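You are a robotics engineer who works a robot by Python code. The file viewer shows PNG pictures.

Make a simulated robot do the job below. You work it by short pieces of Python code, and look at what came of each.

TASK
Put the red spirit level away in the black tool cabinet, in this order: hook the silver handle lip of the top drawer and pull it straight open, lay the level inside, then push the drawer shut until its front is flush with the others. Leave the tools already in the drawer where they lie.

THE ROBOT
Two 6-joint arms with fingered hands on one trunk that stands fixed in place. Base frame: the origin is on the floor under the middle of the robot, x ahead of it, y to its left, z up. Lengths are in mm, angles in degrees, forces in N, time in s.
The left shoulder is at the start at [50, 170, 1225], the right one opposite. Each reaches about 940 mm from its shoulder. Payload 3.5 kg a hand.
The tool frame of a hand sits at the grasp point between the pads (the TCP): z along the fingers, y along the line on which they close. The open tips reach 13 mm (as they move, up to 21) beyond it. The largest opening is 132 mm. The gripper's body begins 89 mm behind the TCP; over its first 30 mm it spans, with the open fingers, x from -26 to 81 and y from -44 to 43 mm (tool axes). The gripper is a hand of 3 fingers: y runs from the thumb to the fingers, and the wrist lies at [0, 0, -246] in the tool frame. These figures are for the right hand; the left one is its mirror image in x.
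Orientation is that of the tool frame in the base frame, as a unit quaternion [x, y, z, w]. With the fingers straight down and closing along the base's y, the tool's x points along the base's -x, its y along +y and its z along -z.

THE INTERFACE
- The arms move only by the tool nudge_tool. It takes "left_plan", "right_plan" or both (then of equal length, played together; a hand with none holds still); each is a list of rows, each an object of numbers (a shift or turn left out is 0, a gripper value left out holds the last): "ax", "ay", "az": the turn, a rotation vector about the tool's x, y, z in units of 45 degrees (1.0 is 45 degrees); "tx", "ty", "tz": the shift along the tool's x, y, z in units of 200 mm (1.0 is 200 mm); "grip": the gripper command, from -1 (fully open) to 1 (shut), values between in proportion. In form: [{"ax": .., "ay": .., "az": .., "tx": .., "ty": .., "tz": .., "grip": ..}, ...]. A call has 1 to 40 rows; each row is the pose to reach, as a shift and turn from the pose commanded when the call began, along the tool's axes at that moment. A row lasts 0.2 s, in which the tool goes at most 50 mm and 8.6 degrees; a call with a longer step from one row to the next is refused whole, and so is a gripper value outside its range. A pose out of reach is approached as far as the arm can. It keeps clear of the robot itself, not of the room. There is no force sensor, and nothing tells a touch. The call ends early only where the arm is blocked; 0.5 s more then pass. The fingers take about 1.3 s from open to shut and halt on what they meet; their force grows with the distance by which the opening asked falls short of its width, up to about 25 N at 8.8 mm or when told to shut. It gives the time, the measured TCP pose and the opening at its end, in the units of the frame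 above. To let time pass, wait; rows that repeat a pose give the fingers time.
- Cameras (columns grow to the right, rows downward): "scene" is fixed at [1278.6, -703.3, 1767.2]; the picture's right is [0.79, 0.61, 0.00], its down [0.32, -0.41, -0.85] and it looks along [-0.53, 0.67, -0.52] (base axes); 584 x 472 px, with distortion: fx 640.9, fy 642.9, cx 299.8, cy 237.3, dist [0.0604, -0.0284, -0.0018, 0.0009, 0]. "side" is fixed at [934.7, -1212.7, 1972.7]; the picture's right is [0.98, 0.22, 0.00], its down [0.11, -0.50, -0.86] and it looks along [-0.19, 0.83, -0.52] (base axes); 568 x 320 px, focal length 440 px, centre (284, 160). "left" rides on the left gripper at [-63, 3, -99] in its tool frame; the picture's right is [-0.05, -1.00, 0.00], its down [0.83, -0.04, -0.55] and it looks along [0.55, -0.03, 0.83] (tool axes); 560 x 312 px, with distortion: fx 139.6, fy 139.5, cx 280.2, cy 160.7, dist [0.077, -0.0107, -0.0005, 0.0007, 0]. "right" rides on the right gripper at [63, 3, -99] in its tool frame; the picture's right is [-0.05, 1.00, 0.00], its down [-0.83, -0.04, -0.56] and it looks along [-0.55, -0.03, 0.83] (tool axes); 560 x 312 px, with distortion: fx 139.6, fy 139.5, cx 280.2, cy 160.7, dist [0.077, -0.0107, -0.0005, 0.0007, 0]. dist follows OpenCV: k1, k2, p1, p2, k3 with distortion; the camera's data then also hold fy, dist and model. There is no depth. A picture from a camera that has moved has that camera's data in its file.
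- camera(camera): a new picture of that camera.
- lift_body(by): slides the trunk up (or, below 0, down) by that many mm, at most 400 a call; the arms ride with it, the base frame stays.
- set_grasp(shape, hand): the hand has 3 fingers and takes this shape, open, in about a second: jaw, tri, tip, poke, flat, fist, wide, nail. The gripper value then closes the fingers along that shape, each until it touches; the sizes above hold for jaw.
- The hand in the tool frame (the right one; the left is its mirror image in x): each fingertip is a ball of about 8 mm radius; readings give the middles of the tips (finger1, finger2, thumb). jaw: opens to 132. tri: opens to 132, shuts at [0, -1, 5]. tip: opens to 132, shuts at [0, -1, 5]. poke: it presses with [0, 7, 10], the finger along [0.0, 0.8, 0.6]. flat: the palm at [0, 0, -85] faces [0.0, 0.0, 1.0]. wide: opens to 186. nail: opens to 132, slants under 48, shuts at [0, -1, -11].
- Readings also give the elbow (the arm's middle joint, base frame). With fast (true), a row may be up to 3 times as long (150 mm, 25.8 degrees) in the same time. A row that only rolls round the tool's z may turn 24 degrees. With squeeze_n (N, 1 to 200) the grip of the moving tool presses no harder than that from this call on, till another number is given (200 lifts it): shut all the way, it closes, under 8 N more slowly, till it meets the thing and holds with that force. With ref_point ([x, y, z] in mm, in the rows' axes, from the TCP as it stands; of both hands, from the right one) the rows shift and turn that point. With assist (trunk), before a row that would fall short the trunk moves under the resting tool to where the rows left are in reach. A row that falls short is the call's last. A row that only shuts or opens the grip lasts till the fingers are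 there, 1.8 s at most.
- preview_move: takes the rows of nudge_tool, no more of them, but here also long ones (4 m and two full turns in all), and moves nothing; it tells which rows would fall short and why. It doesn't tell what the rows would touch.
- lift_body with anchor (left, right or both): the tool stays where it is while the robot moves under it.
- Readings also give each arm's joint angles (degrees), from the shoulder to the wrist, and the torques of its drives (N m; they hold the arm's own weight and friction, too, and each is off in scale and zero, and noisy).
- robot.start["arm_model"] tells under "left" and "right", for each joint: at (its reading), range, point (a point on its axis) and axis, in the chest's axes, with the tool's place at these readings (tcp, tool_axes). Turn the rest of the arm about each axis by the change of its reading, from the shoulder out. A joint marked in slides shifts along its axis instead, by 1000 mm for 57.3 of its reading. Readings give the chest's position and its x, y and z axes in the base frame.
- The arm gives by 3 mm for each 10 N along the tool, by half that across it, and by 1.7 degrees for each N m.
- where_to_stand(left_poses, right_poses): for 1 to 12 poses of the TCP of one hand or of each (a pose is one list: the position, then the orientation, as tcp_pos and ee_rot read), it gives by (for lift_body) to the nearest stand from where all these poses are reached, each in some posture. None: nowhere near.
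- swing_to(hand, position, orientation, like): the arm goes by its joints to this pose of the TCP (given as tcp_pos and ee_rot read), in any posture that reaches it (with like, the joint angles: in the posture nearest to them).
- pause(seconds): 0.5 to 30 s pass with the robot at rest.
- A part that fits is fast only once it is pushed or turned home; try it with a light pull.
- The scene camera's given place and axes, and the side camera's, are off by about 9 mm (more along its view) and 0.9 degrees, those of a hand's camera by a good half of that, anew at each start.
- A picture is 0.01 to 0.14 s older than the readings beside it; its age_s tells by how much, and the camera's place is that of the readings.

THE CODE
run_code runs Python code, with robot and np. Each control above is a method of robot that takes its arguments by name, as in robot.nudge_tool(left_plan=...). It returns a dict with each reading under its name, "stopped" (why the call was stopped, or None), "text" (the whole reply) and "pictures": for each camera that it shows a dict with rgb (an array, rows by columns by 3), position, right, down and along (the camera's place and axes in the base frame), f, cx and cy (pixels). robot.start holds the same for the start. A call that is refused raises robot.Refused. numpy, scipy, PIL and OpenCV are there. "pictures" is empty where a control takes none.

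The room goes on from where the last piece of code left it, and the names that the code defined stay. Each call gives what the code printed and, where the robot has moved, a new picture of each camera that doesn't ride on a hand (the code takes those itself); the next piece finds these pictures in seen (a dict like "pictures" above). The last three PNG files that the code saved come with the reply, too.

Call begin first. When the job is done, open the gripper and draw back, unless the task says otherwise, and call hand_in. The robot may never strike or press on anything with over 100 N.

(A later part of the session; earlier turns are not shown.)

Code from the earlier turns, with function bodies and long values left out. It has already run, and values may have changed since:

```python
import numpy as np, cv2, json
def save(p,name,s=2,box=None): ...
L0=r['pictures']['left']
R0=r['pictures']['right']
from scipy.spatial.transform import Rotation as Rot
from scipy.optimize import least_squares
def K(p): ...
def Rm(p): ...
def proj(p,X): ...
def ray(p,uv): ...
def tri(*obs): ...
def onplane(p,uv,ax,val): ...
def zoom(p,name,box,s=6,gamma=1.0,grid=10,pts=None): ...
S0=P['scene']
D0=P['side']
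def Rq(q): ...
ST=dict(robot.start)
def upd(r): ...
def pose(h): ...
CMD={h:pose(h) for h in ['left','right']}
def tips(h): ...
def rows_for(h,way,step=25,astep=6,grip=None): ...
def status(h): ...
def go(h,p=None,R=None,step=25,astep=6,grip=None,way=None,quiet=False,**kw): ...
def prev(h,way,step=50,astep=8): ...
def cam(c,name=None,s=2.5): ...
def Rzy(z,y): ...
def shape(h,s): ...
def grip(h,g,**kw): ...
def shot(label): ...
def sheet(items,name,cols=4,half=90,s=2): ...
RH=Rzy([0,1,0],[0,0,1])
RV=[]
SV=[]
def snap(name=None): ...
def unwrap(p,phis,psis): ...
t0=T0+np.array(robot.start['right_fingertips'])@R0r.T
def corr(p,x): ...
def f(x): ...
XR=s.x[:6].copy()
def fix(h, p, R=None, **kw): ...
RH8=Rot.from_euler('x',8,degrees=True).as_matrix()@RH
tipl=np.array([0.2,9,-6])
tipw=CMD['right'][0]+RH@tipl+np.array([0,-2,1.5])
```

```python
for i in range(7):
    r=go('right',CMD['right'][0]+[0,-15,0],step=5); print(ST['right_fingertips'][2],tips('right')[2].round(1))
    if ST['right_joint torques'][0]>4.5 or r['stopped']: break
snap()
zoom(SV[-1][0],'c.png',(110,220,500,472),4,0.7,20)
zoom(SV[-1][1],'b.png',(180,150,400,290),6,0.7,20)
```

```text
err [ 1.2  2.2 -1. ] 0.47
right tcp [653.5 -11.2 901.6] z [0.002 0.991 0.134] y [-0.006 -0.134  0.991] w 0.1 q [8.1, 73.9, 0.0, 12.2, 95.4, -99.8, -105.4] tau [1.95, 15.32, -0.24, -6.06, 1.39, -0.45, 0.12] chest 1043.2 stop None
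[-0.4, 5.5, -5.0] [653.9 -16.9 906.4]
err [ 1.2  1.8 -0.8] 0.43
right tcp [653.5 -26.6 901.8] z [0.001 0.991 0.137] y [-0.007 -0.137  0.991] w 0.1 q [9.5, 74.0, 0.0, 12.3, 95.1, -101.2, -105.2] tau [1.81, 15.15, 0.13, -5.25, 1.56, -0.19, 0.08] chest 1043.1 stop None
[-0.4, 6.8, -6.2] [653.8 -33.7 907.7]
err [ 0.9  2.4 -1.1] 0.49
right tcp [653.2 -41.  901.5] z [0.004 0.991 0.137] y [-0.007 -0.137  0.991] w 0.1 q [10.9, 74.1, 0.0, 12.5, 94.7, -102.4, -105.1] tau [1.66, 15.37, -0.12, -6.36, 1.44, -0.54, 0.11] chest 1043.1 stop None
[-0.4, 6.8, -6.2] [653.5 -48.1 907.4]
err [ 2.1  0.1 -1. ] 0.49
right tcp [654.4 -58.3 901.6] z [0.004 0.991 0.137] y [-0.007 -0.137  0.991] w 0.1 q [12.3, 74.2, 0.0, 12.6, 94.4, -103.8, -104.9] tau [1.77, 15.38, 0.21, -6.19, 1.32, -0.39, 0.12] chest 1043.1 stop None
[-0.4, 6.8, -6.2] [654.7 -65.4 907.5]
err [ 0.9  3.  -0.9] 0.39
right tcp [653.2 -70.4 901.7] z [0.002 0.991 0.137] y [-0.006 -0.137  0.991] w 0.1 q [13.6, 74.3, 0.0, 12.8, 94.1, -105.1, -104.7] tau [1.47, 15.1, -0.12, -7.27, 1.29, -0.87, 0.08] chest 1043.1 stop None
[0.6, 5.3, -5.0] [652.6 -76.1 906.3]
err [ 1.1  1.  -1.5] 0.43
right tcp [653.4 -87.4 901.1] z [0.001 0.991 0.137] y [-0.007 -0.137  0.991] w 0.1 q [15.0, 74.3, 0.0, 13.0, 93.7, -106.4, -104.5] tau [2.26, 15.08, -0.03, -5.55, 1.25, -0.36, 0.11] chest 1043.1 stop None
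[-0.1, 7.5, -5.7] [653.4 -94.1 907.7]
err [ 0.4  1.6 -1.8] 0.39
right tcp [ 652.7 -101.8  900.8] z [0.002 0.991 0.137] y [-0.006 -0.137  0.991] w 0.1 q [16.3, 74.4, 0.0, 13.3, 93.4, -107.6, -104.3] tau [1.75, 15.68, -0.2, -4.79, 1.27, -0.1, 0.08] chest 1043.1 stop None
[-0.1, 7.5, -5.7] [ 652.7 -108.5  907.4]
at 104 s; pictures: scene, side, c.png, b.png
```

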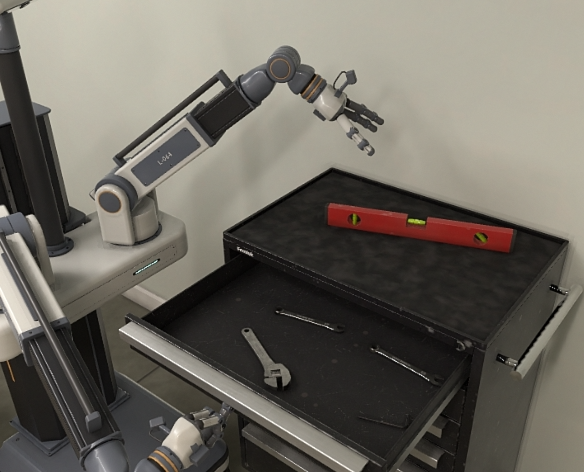

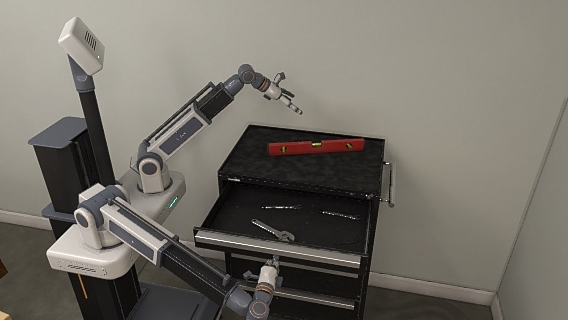

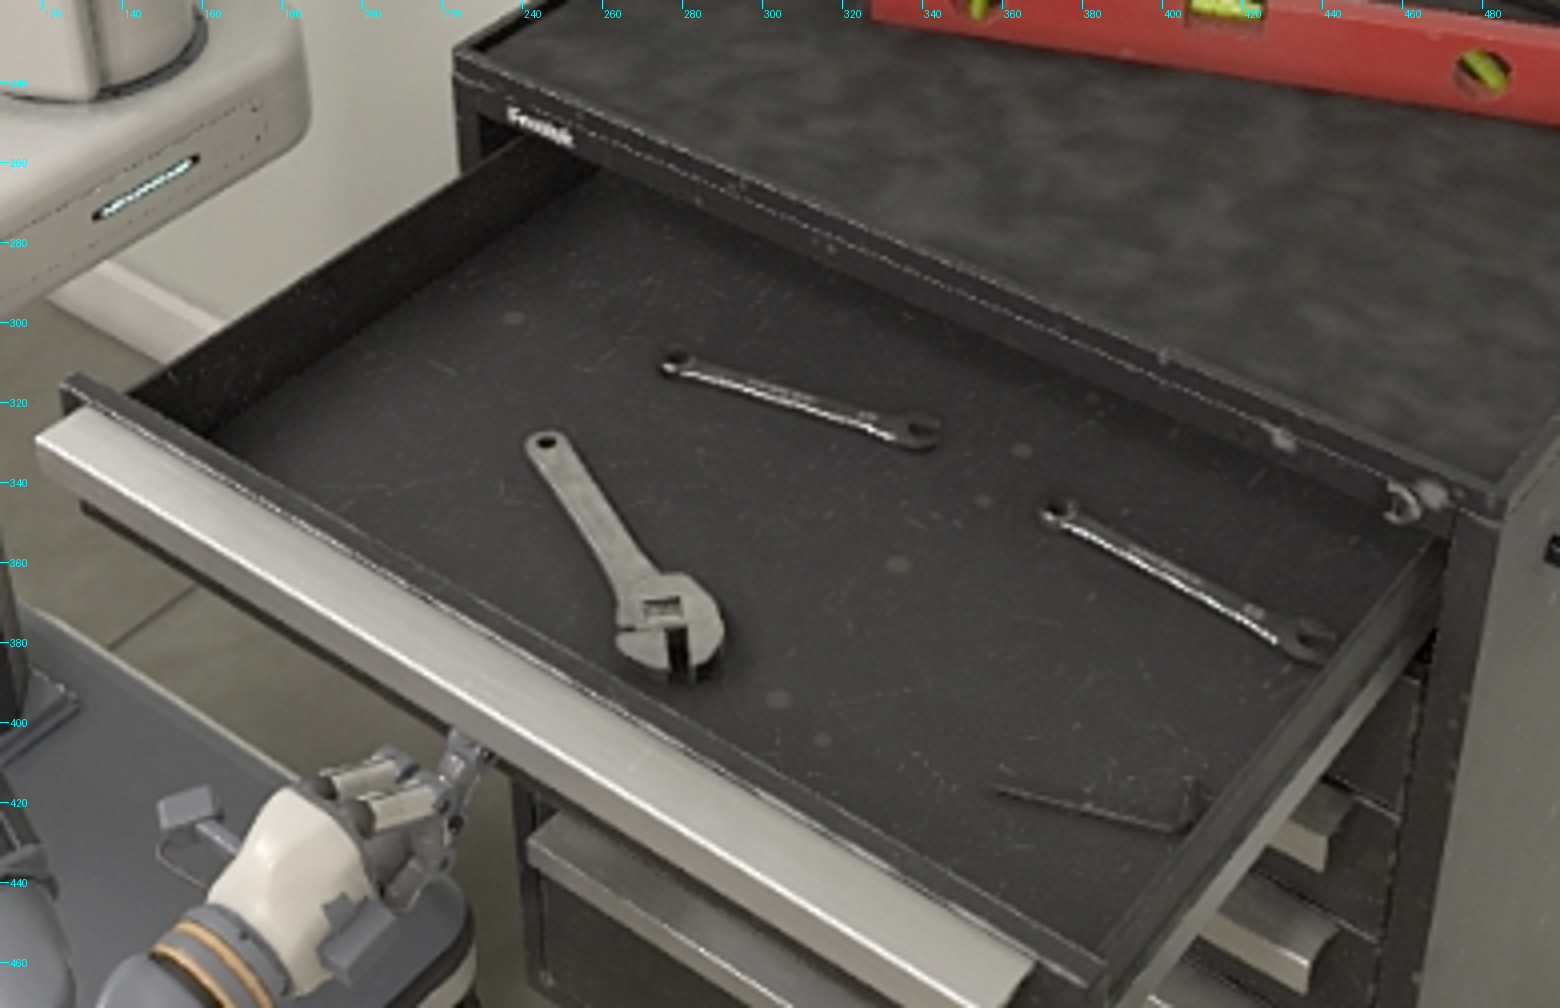

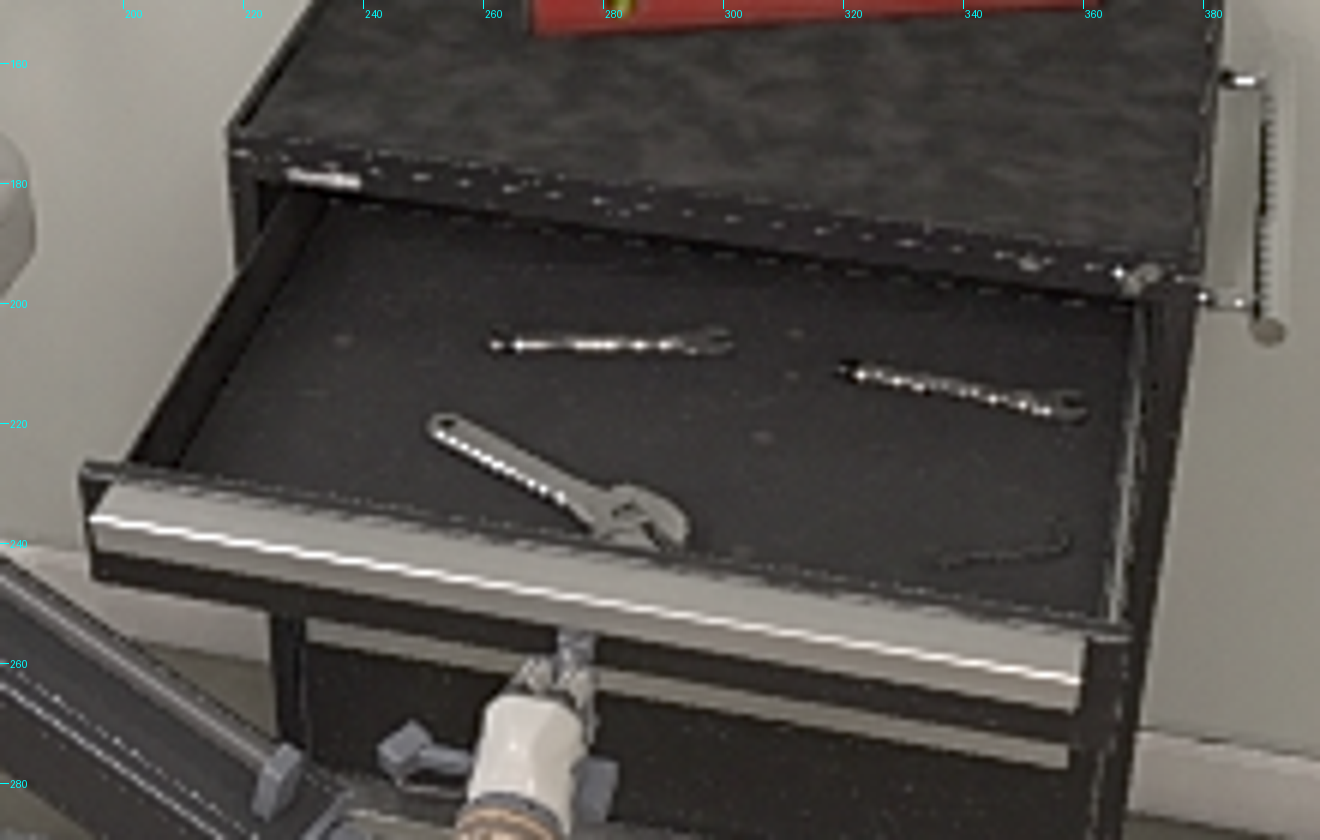

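```python
S_open,D_open=SV[-1][0],SV[-1][1]
c=CMD['right'][0].copy()
go('right',c+[0,4,0],step=2); print(ST['right_fingertips'][2])
go('right',c+[0,4,-26],step=4); print(ST['right_fingertips'][2],tips('right')[2])
RHy=Rot.from_euler('z',-15,degrees=True).as_matrix()@RH
go('right',c+[0,-35,-26],step=6); print(ST['right_fingertips'][2],tips('right')[2])
go('right',c+[0,-90,-26],RHy,step=12)
snap('a.png')
```

```text
err [ 1.8 -1.5 -1.2] 0.39
right tcp [ 654.1 -100.9  901.4] z [0.002 0.991 0.137] y [-0.006 -0.137  0.991] w 0.1 q [16.2, 74.4, 0.0, 13.3, 93.5, -107.5, -104.4] tau [0.02, 14.56, 0.07, -5.05, 1.12, 0.06, 0.03] chest 1043.2 stop None
[-0.3, 7.7, -6.3]
err [ 0.  -0.9 -1.8] 0.37
right tcp [ 652.3 -100.3  874.8] z [0.002 0.99  0.138] y [-0.006 -0.138  0.99 ] w 0.1 q [16.2, 72.2, 0.0, 13.6, 92.9, -107.6, -106.7] tau [-1.6, 14.09, -0.35, -6.81, 0.85, -0.14, 0.1] chest 1043.7 stop None
[0.0, 7.7, -5.9] [ 652.24067008 -107.20838474  881.60960353]
err [ 1.  -2.4 -1.1] 0.48
right tcp [ 653.3 -140.8  875.5] z [0.005 0.991 0.137] y [-0.006 -0.137  0.991] w 0.1 q [19.6, 72.6, 0.0, 14.3, 92.0, -110.8, -106.1] tau [-1.23, 14.73, 0.47, -7.07, 0.87, -0.3, 0.11] chest 1043.7 stop None
[0.0, 7.7, -5.9] [ 653.22255722 -147.69796457  882.31997708]
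err [ 0.1 -3.  -1. ] 0.26
right tcp [ 652.4 -196.4  875.6] z [ 0.261  0.965 -0.002] y [-0.002  0.003  1.   ] w 0.1 q [26.1, 74.6, 0.0, 11.5, 86.8, -100.5, -106.0] tau [-0.96, 13.95, -0.16, -5.12, 0.93, -0.14, 0.16] chest 1043.7 stop None
at 110 s; pictures: scene, side, a.png
```

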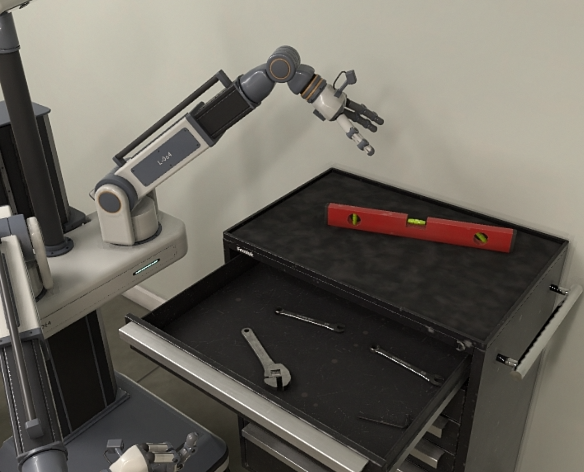

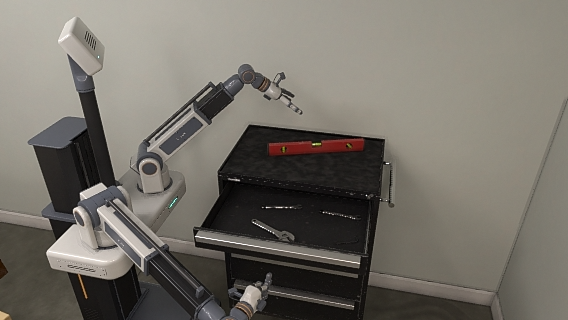

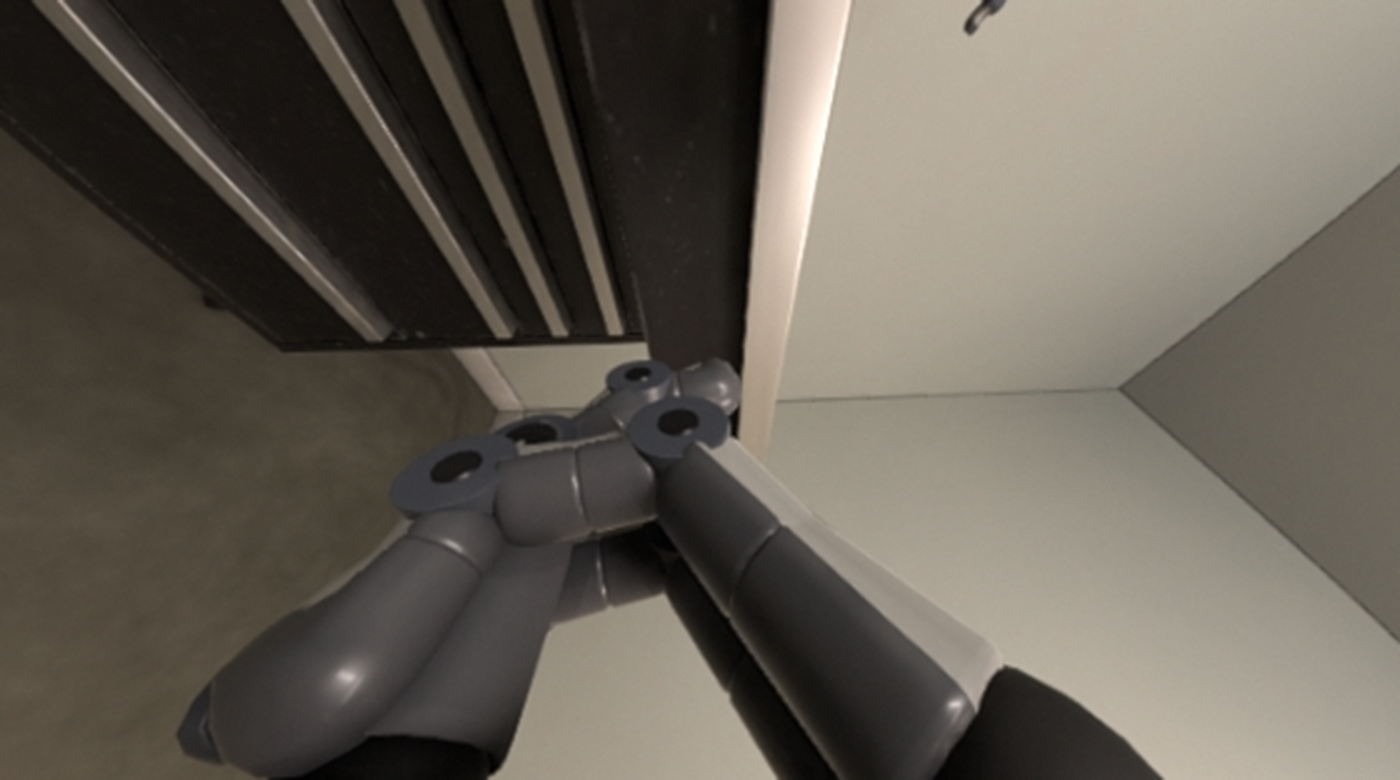

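```python
r=upd(robot.lift_body(by=175))
for h in CMD: CMD[h]=pose(h); status(h)
def Rg(yaw,tilt):
    a=np.radians(yaw);t=np.radians(tilt)
    return Rzy([np.cos(a)*np.sin(t),np.sin(a)*np.sin(t),-np.cos(t)],[-np.sin(a),np.cos(a),0])
LV=[]
def lsnap(name=None):
    upd(robot.pause(seconds=0.5))
    p=cam('left',name); LV.append((p,pose('left'),tips('left'),cam('scene'),cam('side'))); return p
print(prev('left',[([700,500,1200],Rg(20,30))]))
go('left',[700,500,1200],Rg(20,30)); lsnap('a.png')
go('left',[700,350,1150],Rg(10,30)); lsnap('b.png')
go('left',[700,100,1150],Rg(0,30)); lsnap('c.png')
```

```text
left tcp [ 598.5  440.1 1394.7] z [ 0.71   0.359 -0.605] y [-0.452  0.892 -0.   ] w 131.7 q [26.1, 128.4, 0.0, 6.2, -0.6, -75.6, 90.7] tau [0.55, 11.18, -0.42, 14.2, 0.24, 0.88, -0.05] chest 1216.4 stop None
right tcp [ 654.1 -195.8 1049.9] z [ 0.261  0.965 -0.005] y [-0.002  0.006  1.   ] w 0.1 q [26.1, 74.7, 0.0, 11.5, 86.8, -100.5, -105.9] tau [-0.8, 14.28, 0.07, -6.29, 0.97, -0.33, 0.09] chest 1216.4 stop None
every row is in reach
left fingertips at the last pose, as now bent (base frame): [[687.0, 574.0, 1203.0], [667.0, 567.0, 1191.0], [727.0, 430.0, 1198.0]]
err [1.  0.9 4.4] 0.33
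left tcp [ 701.   500.9 1204.4] z [ 0.47   0.172 -0.866] y [-0.338  0.941  0.003] w 131.7 q [28.5, 108.4, 0.0, 12.6, 4.3, -78.6, 81.5] tau [0.21, 15.19, -0.48, 7.32, 0.25, 0.53, 0.02] chest 1216.5 stop None
err [1.  0.1 0.5] 0.42
left tcp [ 701.   350.1 1150.5] z [ 0.492  0.093 -0.865] y [-0.173  0.985  0.007] w 131.7 q [16.6, 105.1, 0.0, 8.7, 3.1, -75.2, 83.2] tau [1.08, 13.49, -0.45, 6.24, 0.33, 0.57, -0.1] chest 1216.5 stop None
err [-4.2 -0.4  1.9] 0.34
left tcp [ 695.8   99.6 1151.9] z [ 0.499  0.003 -0.867] y [0.003 1.    0.005] w 131.7 q [-7.6, 105.8, 0.0, 7.3, -4.0, -76.1, 97.2] tau [1.03, 12.64, -0.69, 6.14, 0.24, 0.69, -0.09] chest 1216.5 stop None
at 122 s; pictures: scene, side, a.png, b.png, c.png
```

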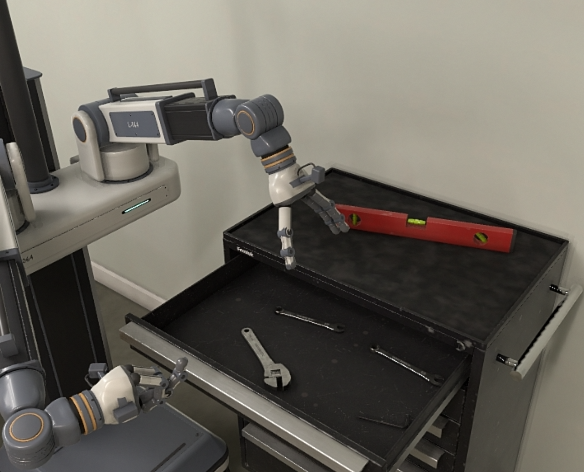

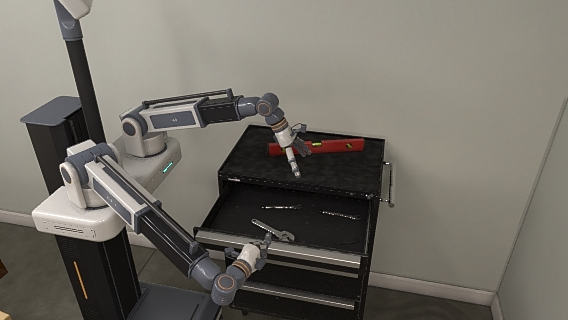

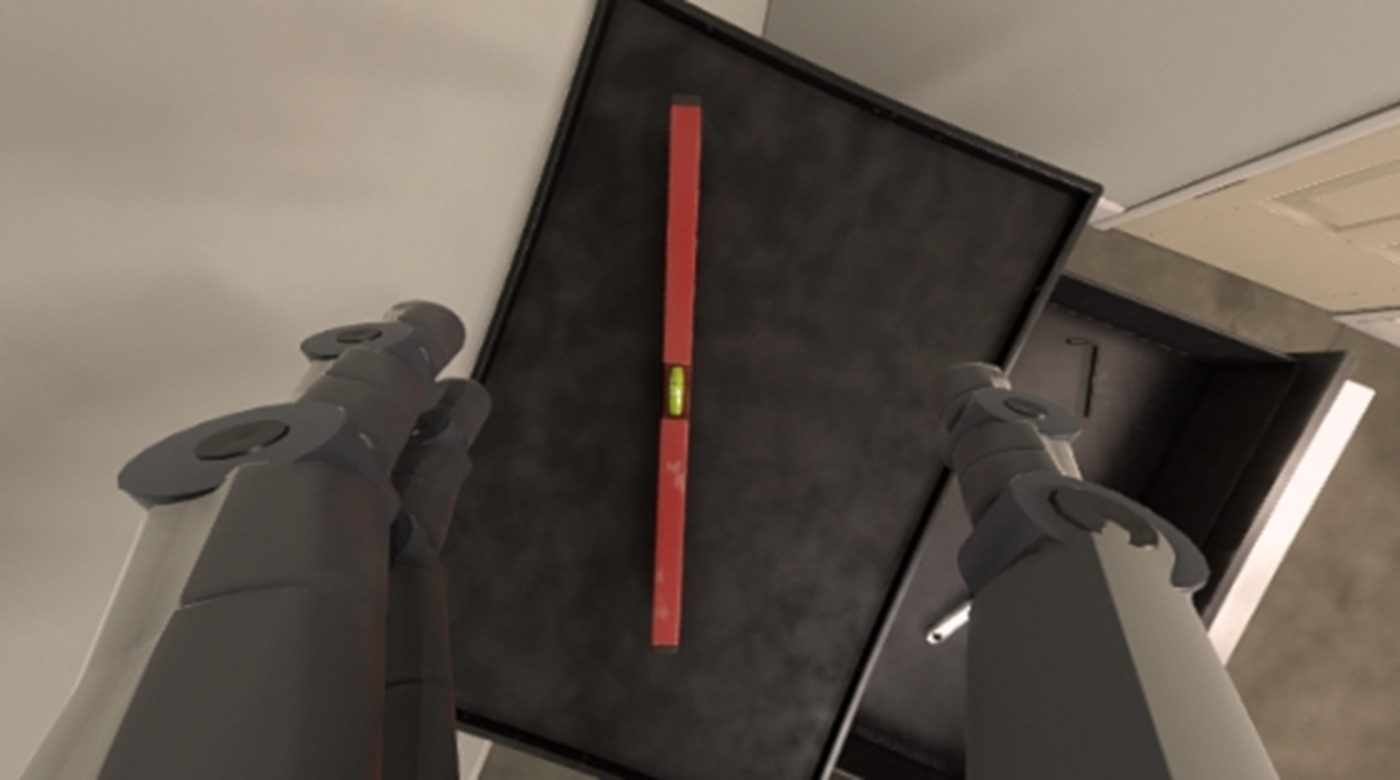

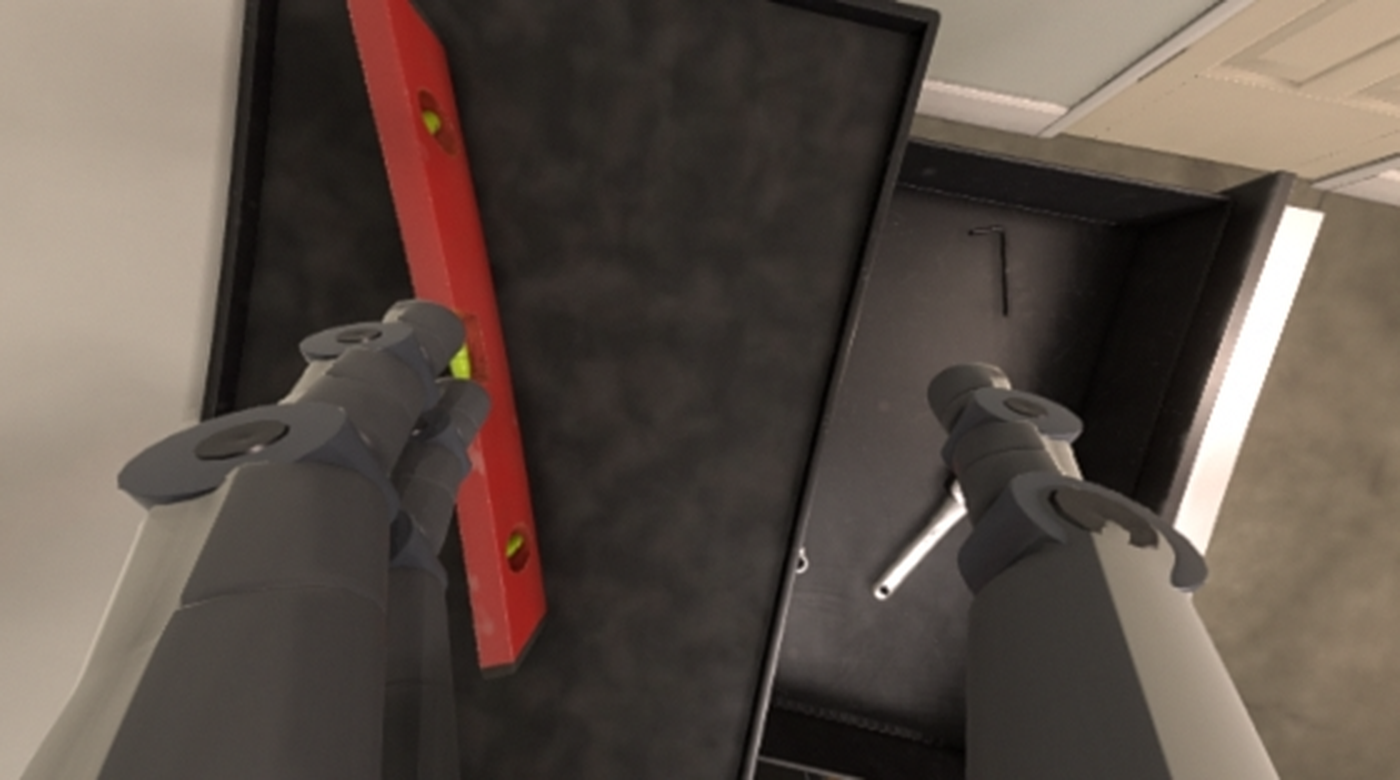

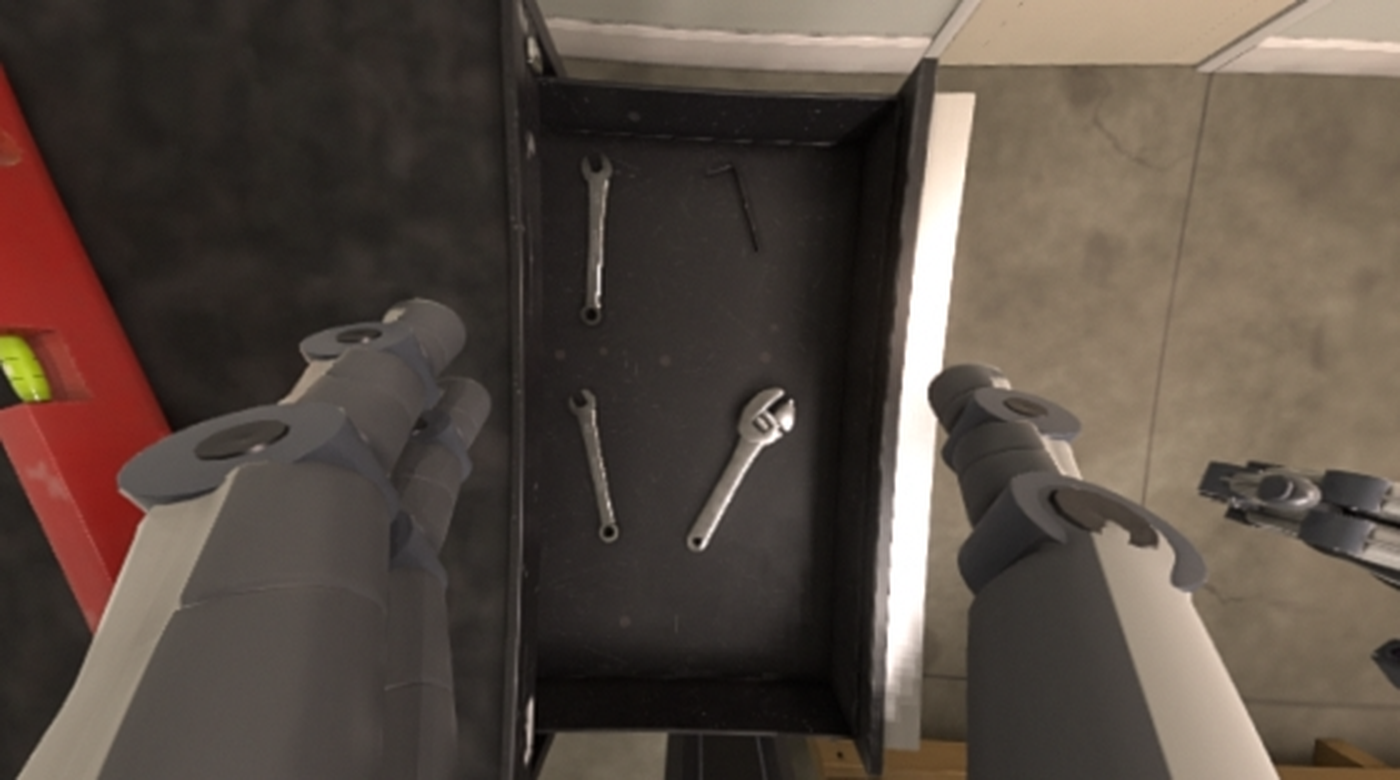

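```python
go('left',[660,70,1000],Rg(0,30)); p=lsnap()
zoom(p,'a.png',(150,0,400,312),5,0.6)
zoom(LV[2][0],'b.png',(190,10,400,312),5,0.6)
zoom(LV[0][0],'c.png',(220,0,460,312),5,0.6)
```

```text
err [-1.7  0.3 -0.3] 0.32
left tcp [658.3  70.3 999.7] z [ 0.5    0.003 -0.866] y [0.003 1.    0.005] w 131.7 q [-11.6, 89.7, 0.0, 4.2, -6.8, -60.4, 103.2] tau [0.33, 11.73, -0.6, -0.04, 0.14, 0.64, -0.02] chest 1216.5 stop None
at 125 s; pictures: scene, side, a.png, b.png, c.png
```

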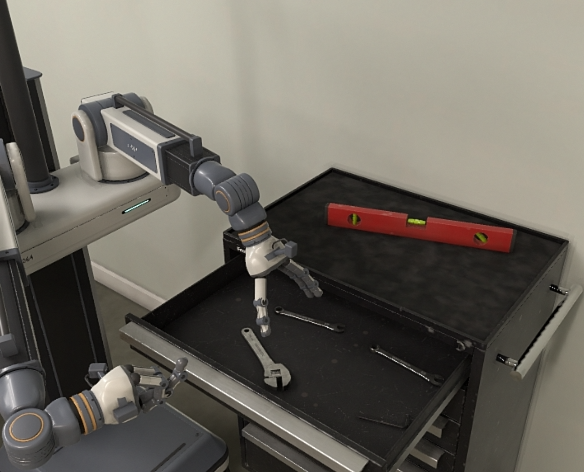

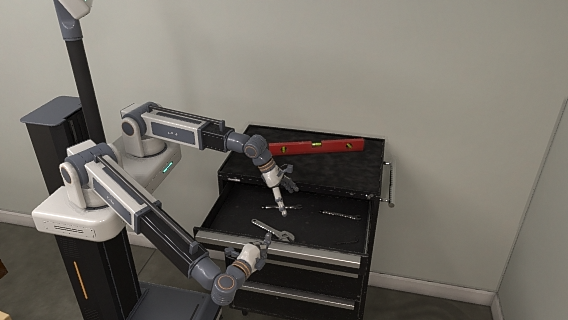

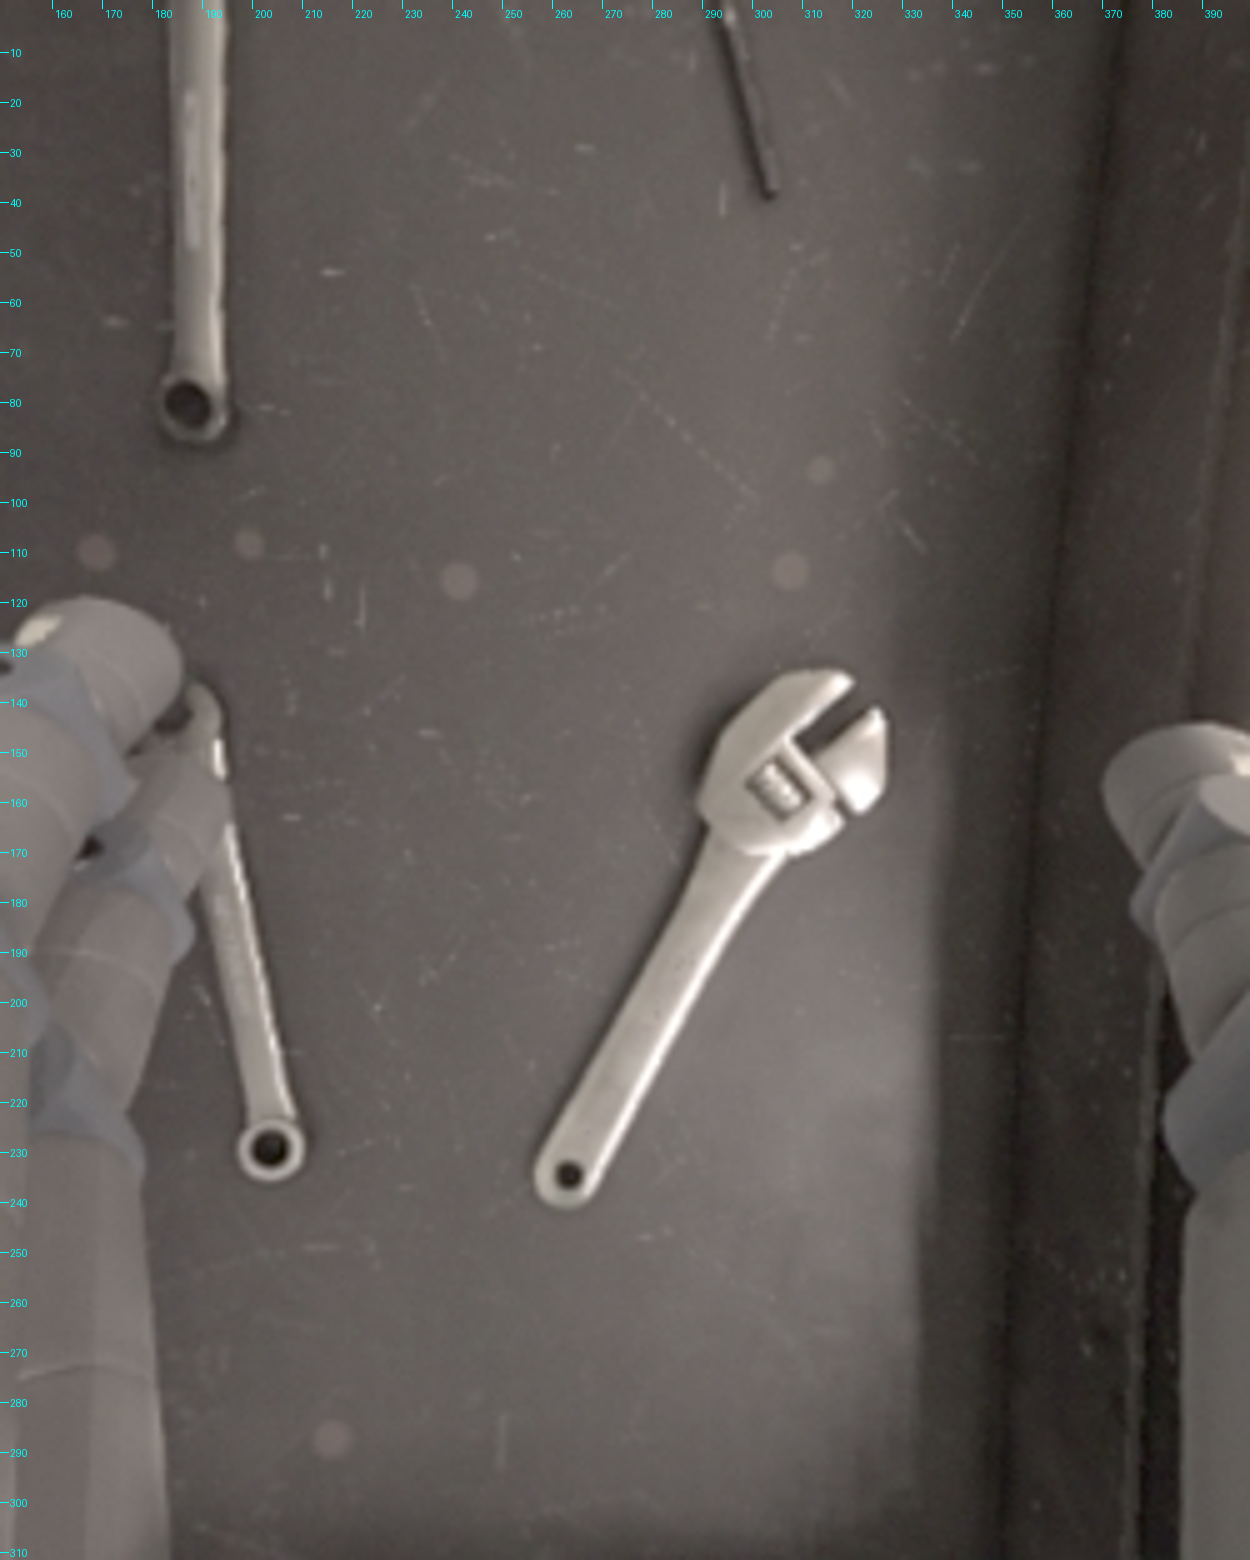

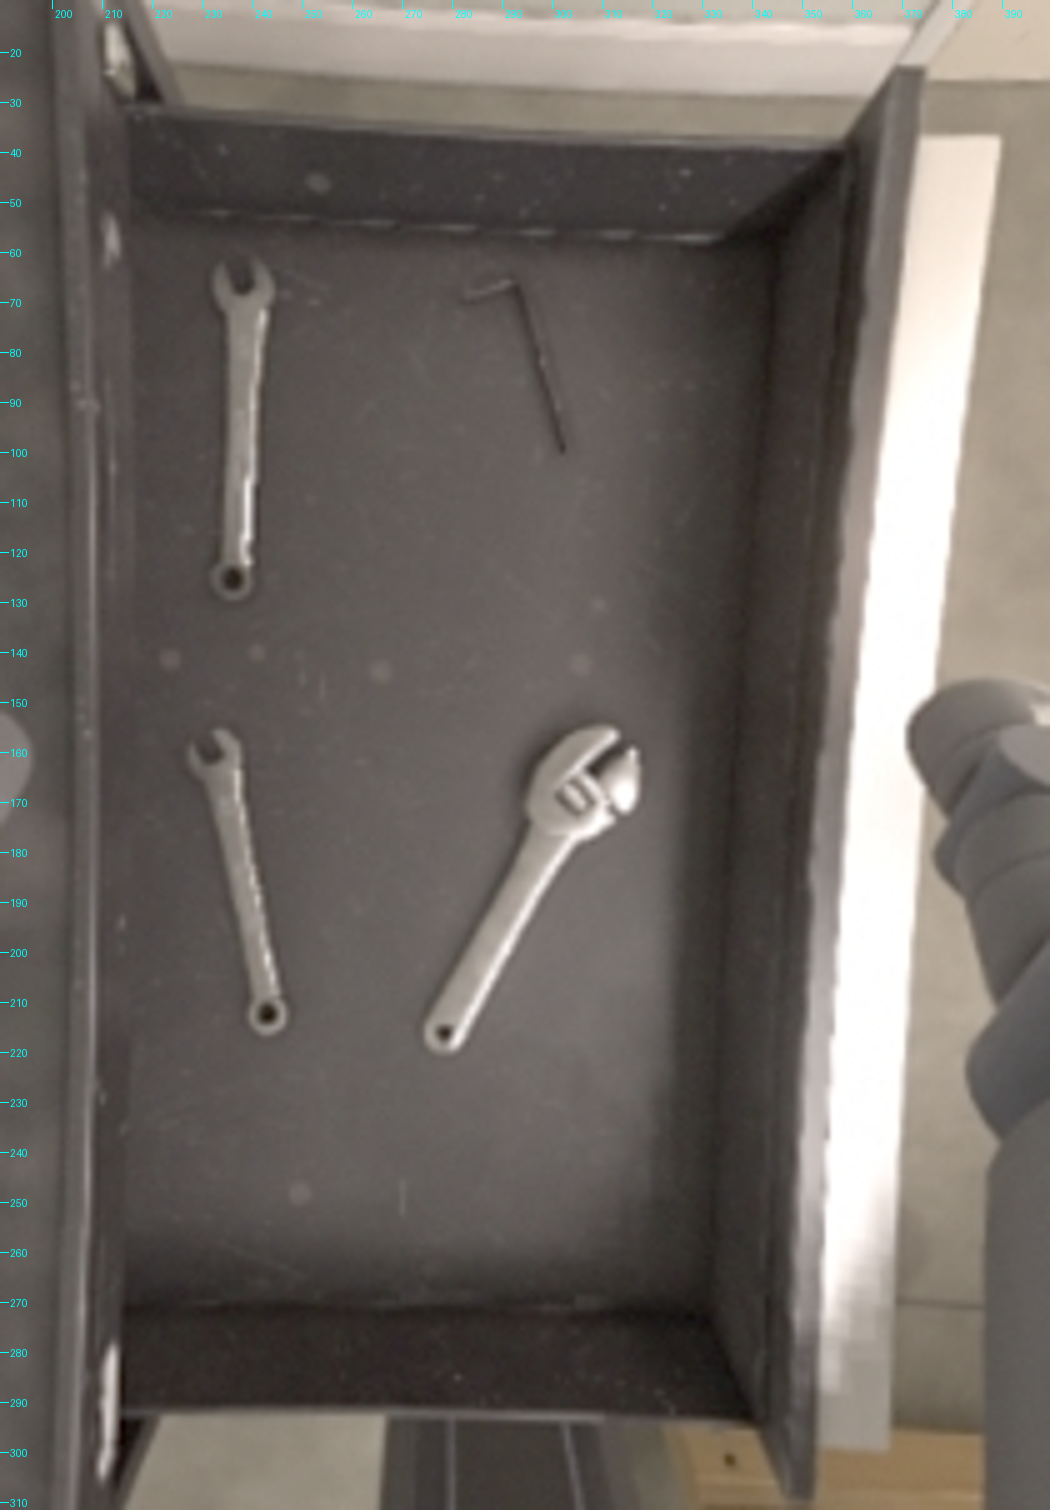

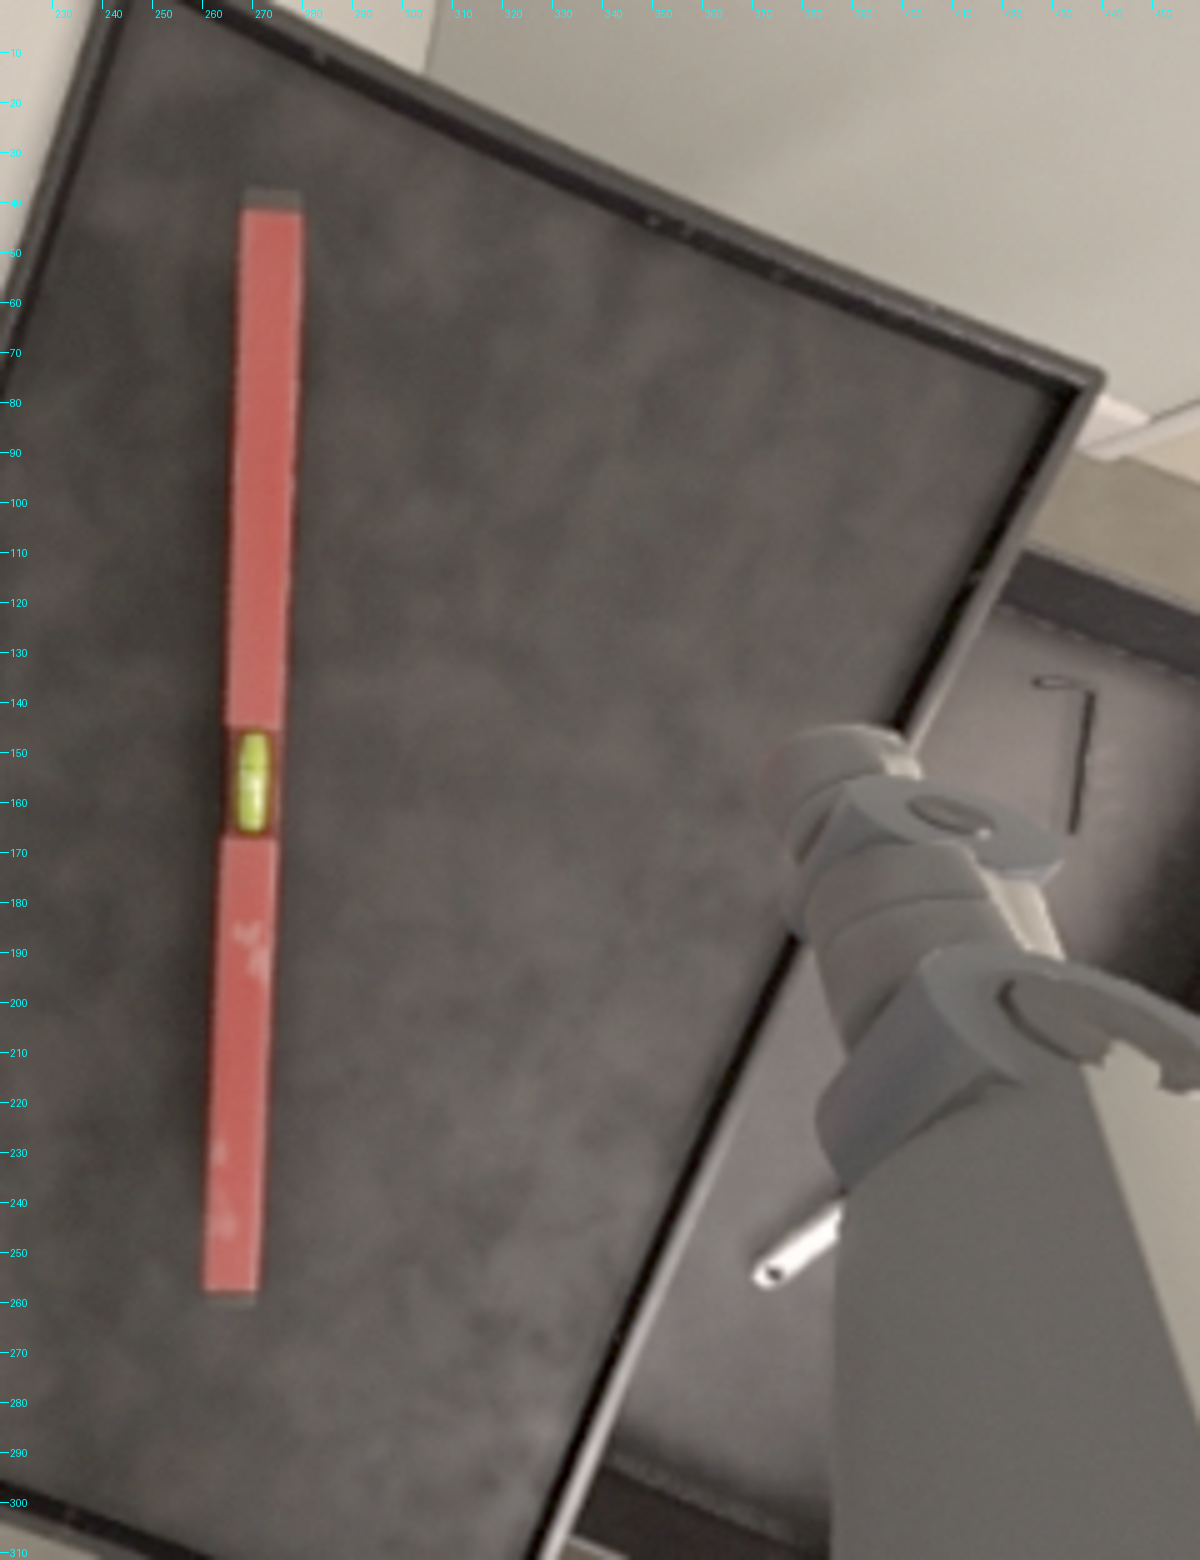

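```python
def Z(b0,b1,s): return lambda X,Y:(b0+X/s-.5,b1+Y/s-.5)
z3,z2,z0,z1,zs,zd=Z(150,0,5),Z(190,10,5),Z(220,0,5),Z(0,0,2.5),Z(110,220,4),Z(180,150,6)
l0,l1,l2,l3=[v[0] for v in LV[:4]]
O={}
def add(c,p,z,**k):
    for n,xy in k.items(): O.setdefault(n,[]).append((c,p,z(*xy)))
add('L',l3,z3,hole=(569,1175),A=(270,1149),B=(187,404),s1=(96,552),s2=(249,544),s3=(459,581),s4=(790,571),s5=(820,470),s6=(332,1439),hex=(769,193))
add('L',l2,z2,hole=(444,1032),A=(267,1014),B=(232,579),s1=(170,659),s2=(257,653),s3=(380,671),s4=(581,664),s5=(599,605),s6=(300,1193),hex=(562,452),lipR=(1000,137),lipL=(890,1449))
add('L',l0,z0,hole=(774,1273),hex=(1073,832),RTF=(302,211),LTF=(257,1292),LTB=(204,1290),FR=(1106,375))
add('L',l1,z1,hole=(882,591),hex=(1006,315),FR=(940,11),LTF=(514,663),LTB=(481,668),LBF=(546,609),RBF=(441,42),lipR=(1324,212))
add('L',l0,z1,lipR=(1374,389))
add('L',L0,z1,LTF=(730,260),LTB=(704,268),FL=(877,414),BL=(491,399))
add('S',S_open,zs,hole=(546,442),A=(677,359),B=(1057,511),s1=(1022,451),s2=(983,500),s3=(899,565),s4=(778,699),s5=(822,741),s6=(513,318),hex=(995,789),lipL=(36,438),FL=(453,48))
add('D',D_open,zd,hole=(446,425),s1=(795,333),s3=(764,437),s6=(343,340),lipL=(91,518),lipR=(1080,680))
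I=lambda u,v:(u,v)
add('S',S0,I,BL=(331.5,167),FR=(485.5,344),RTF=(512.5,229),RBF=(509,251.8),LTF=(327.5,205.5),LBF=(327.2,224))
add('D',D0,I,BL=(248.5,124.3),FL=(217.5,171),FR=(379.7,193),RTF=(363,139.5),RBF=(362.2,150.2),LTF=(268.2,143.7),LBF=(268.2,155))
add('R',R0,z1,RBF=(1238,444)); add('R',RV[0][0],z1,RTF=(695,360))
names=list(O); X0=np.array([tri(*[(p,uv) for c,p,uv in O[n]])[0] for n in names])
lt3=LV[3][2]; print(proj(l3,lt3))
fixed=[('L',l3,lt3[0],(174,129.6),1.3),('L',l3,lt3[1],(185,160),1.3),('L',l3,lt3[2],(382.3,155),1.3),
       ('S',S0,t0[2],(224.8,260),0.8),('S',S0,t0[1],(286.7,225.7),0.8),('S',SV[5][0],SV[5][2][2],Z(250,270,7)(542,360),0.8),('D',D0,t0[2],(274.3,179.3),0.8)]
def f(x):
    C={'L':x[:6],'S':x[6:12],'D':x[12:18],'R':XR}
    res=list(x[:3]/4)+list(x[3:6]/.45)+list(x[6:9]/8)+list(x[9:12]/.8)+list(x[12:15]/8)+list(x[15:18]/.8)
    X=dict(zip(names,x[18:].reshape(-1,3)))
    for n in names:
        for c,p,uv in O[n]: res+=list((proj(corr(p,C[c]),X[n])[0]-uv)/(0.7 if c in 'LR' else 0.6))
    for c,p,Xk,uv,s in fixed: res+=list((proj(corr(p,C[c]),Xk)[0]-uv)/s)
    res+=[(X['lipR'][2]-925)/2,(X['lipL'][2]-925)/2,(X['FR'][2]-968)/2,(X['FL'][2]-968)/2,(X['BL'][2]-968)/2,(X['FR'][1]-237)/2,(X['FL'][1]-237)/2]
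    return np.array(res)
s=least_squares(f,np.r_[np.zeros(18),X0.ravel()],loss='soft_l1')
print(s.x[:18].reshape(3,6).round(2),np.abs(s.fun).max(),np.sqrt((s.fun**2).mean()))
XL,XS,XD=s.x[:18].reshape(3,6)
PT=dict(zip(names,s.x[18:].reshape(-1,3)))
for n in names: print(n,PT[n].round(1))
print(s.fun[-21:].round(1))
```

```text
[[186.44949096 135.57512635]
 [196.55203326 159.97763756]
 [367.13991596 156.85111395]]
[[-0.92  0.23 16.22  0.25  0.3  -0.15]
 [11.84 -4.34 -0.71  0.18  0.23 -0.54]
 [-0.36  0.58 -5.8   0.14  0.15  0.4 ]] 4.055468157557265 0.7228549230444142
hole [511.8  94.1 859.3]
A [519.4 197.2 857.1]
B [764.7 220.  858.5]
s1 [719.6 255.1 851.6]
s2 [725.3 207.1 852.2]
s3 [718.  138.6 851.3]
s4 [726.   24.6 852.1]
s5 [759.3  16.2 851.6]
s6 [412.4 174.8 851.9]
hex [841.3  39.8 852.8]
lipR [ 942.4 -118.9  926.6]
lipL [ 358.2 -119.2  927. ]
RTF [ 892.4  579.6 1017.7]
LTF [ 485.9  434.4 1013.4]
LTB [ 478.7  455.3 1012.6]
FR [988.6 240.3 969.4]
LBF [484.5 436.5 958.9]
RBF [894.5 581.7 963.4]
FL [312.1 240.5 969.2]
BL [310.8 695.1 968.4]
[-1.4  0.7  0.8 -0.6  1.1 -0.   0.1 -0.3  0.4  0.1  0.5  0.3  0.7 -0.4
  0.8  1.   0.7  0.6  0.2  1.6  1.7]
at 125 s; pictures: none, as the robot has not moved
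```

```python
c2=corr(l2,XL)
print('right wall foot',onplane(c2,z2(470,228),2,852),'left wall foot',onplane(c2,z2(470,1302),2,852))
xr=onplane(c2,z2(470,228),2,852)[0]; xl=onplane(c2,z2(470,1302),2,852)[0]
print('wall tops',onplane(c2,z2(470,128),0,xr),onplane(c2,z2(470,1414),0,xl))
c0=corr(l0,XL)
for n,xy in dict(RF=(302,191),RB=(245,189),LF=(256,1305),LB=(205,1303),vial=(253,783)).items(): print(n,onplane(c0,z0(*xy),2,1015))
RG=Rg(19.7,15)
go('left',way=[([660,100,1130],Rg(0,20)),([686,517,1130],RG)],step=30,grip=-0.1)
fix('left',[686,517,1060],RG,step=12)
p=lsnap('a.png')
```

```text
right wall foot [949.7  97.4 852. ] left wall foot [351.3  73.9 852. ]
wall tops [949.7  99.9 913.9] [351.3  76.4 914.5]
RF [ 900.  582. 1015.]
RB [ 892.2  601.9 1015. ]
LF [ 482.6  432.8 1015. ]
LB [ 475.7  453.2 1015. ]
vial [ 687.3  517.1 1015. ]
err [-1.3  1.1  3.9] 0.32
left tcp [ 684.7  518.1 1133.9] z [ 0.24   0.09  -0.967] y [-0.335  0.942  0.004] w 72.0 q [29.6, 103.2, 0.0, 14.8, 2.4, -88.5, 80.2] tau [-0.16, 16.51, -0.56, 5.63, 0.26, 0.29, 0.02] chest 1216.5 stop None
err [-2.1 -0.3  1.4] 0.32
left tcp [ 685.2  515.6 1057.5] z [ 0.24   0.09  -0.967] y [-0.335  0.942  0.004] w 72.0 q [29.3, 96.8, 0.0, 14.1, 2.4, -82.1, 80.2] tau [0.71, 15.95, -0.59, 2.51, 0.28, 0.42, -0.07] chest 1216.5 stop None
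at 132 s; pictures: scene, side, a.png
```

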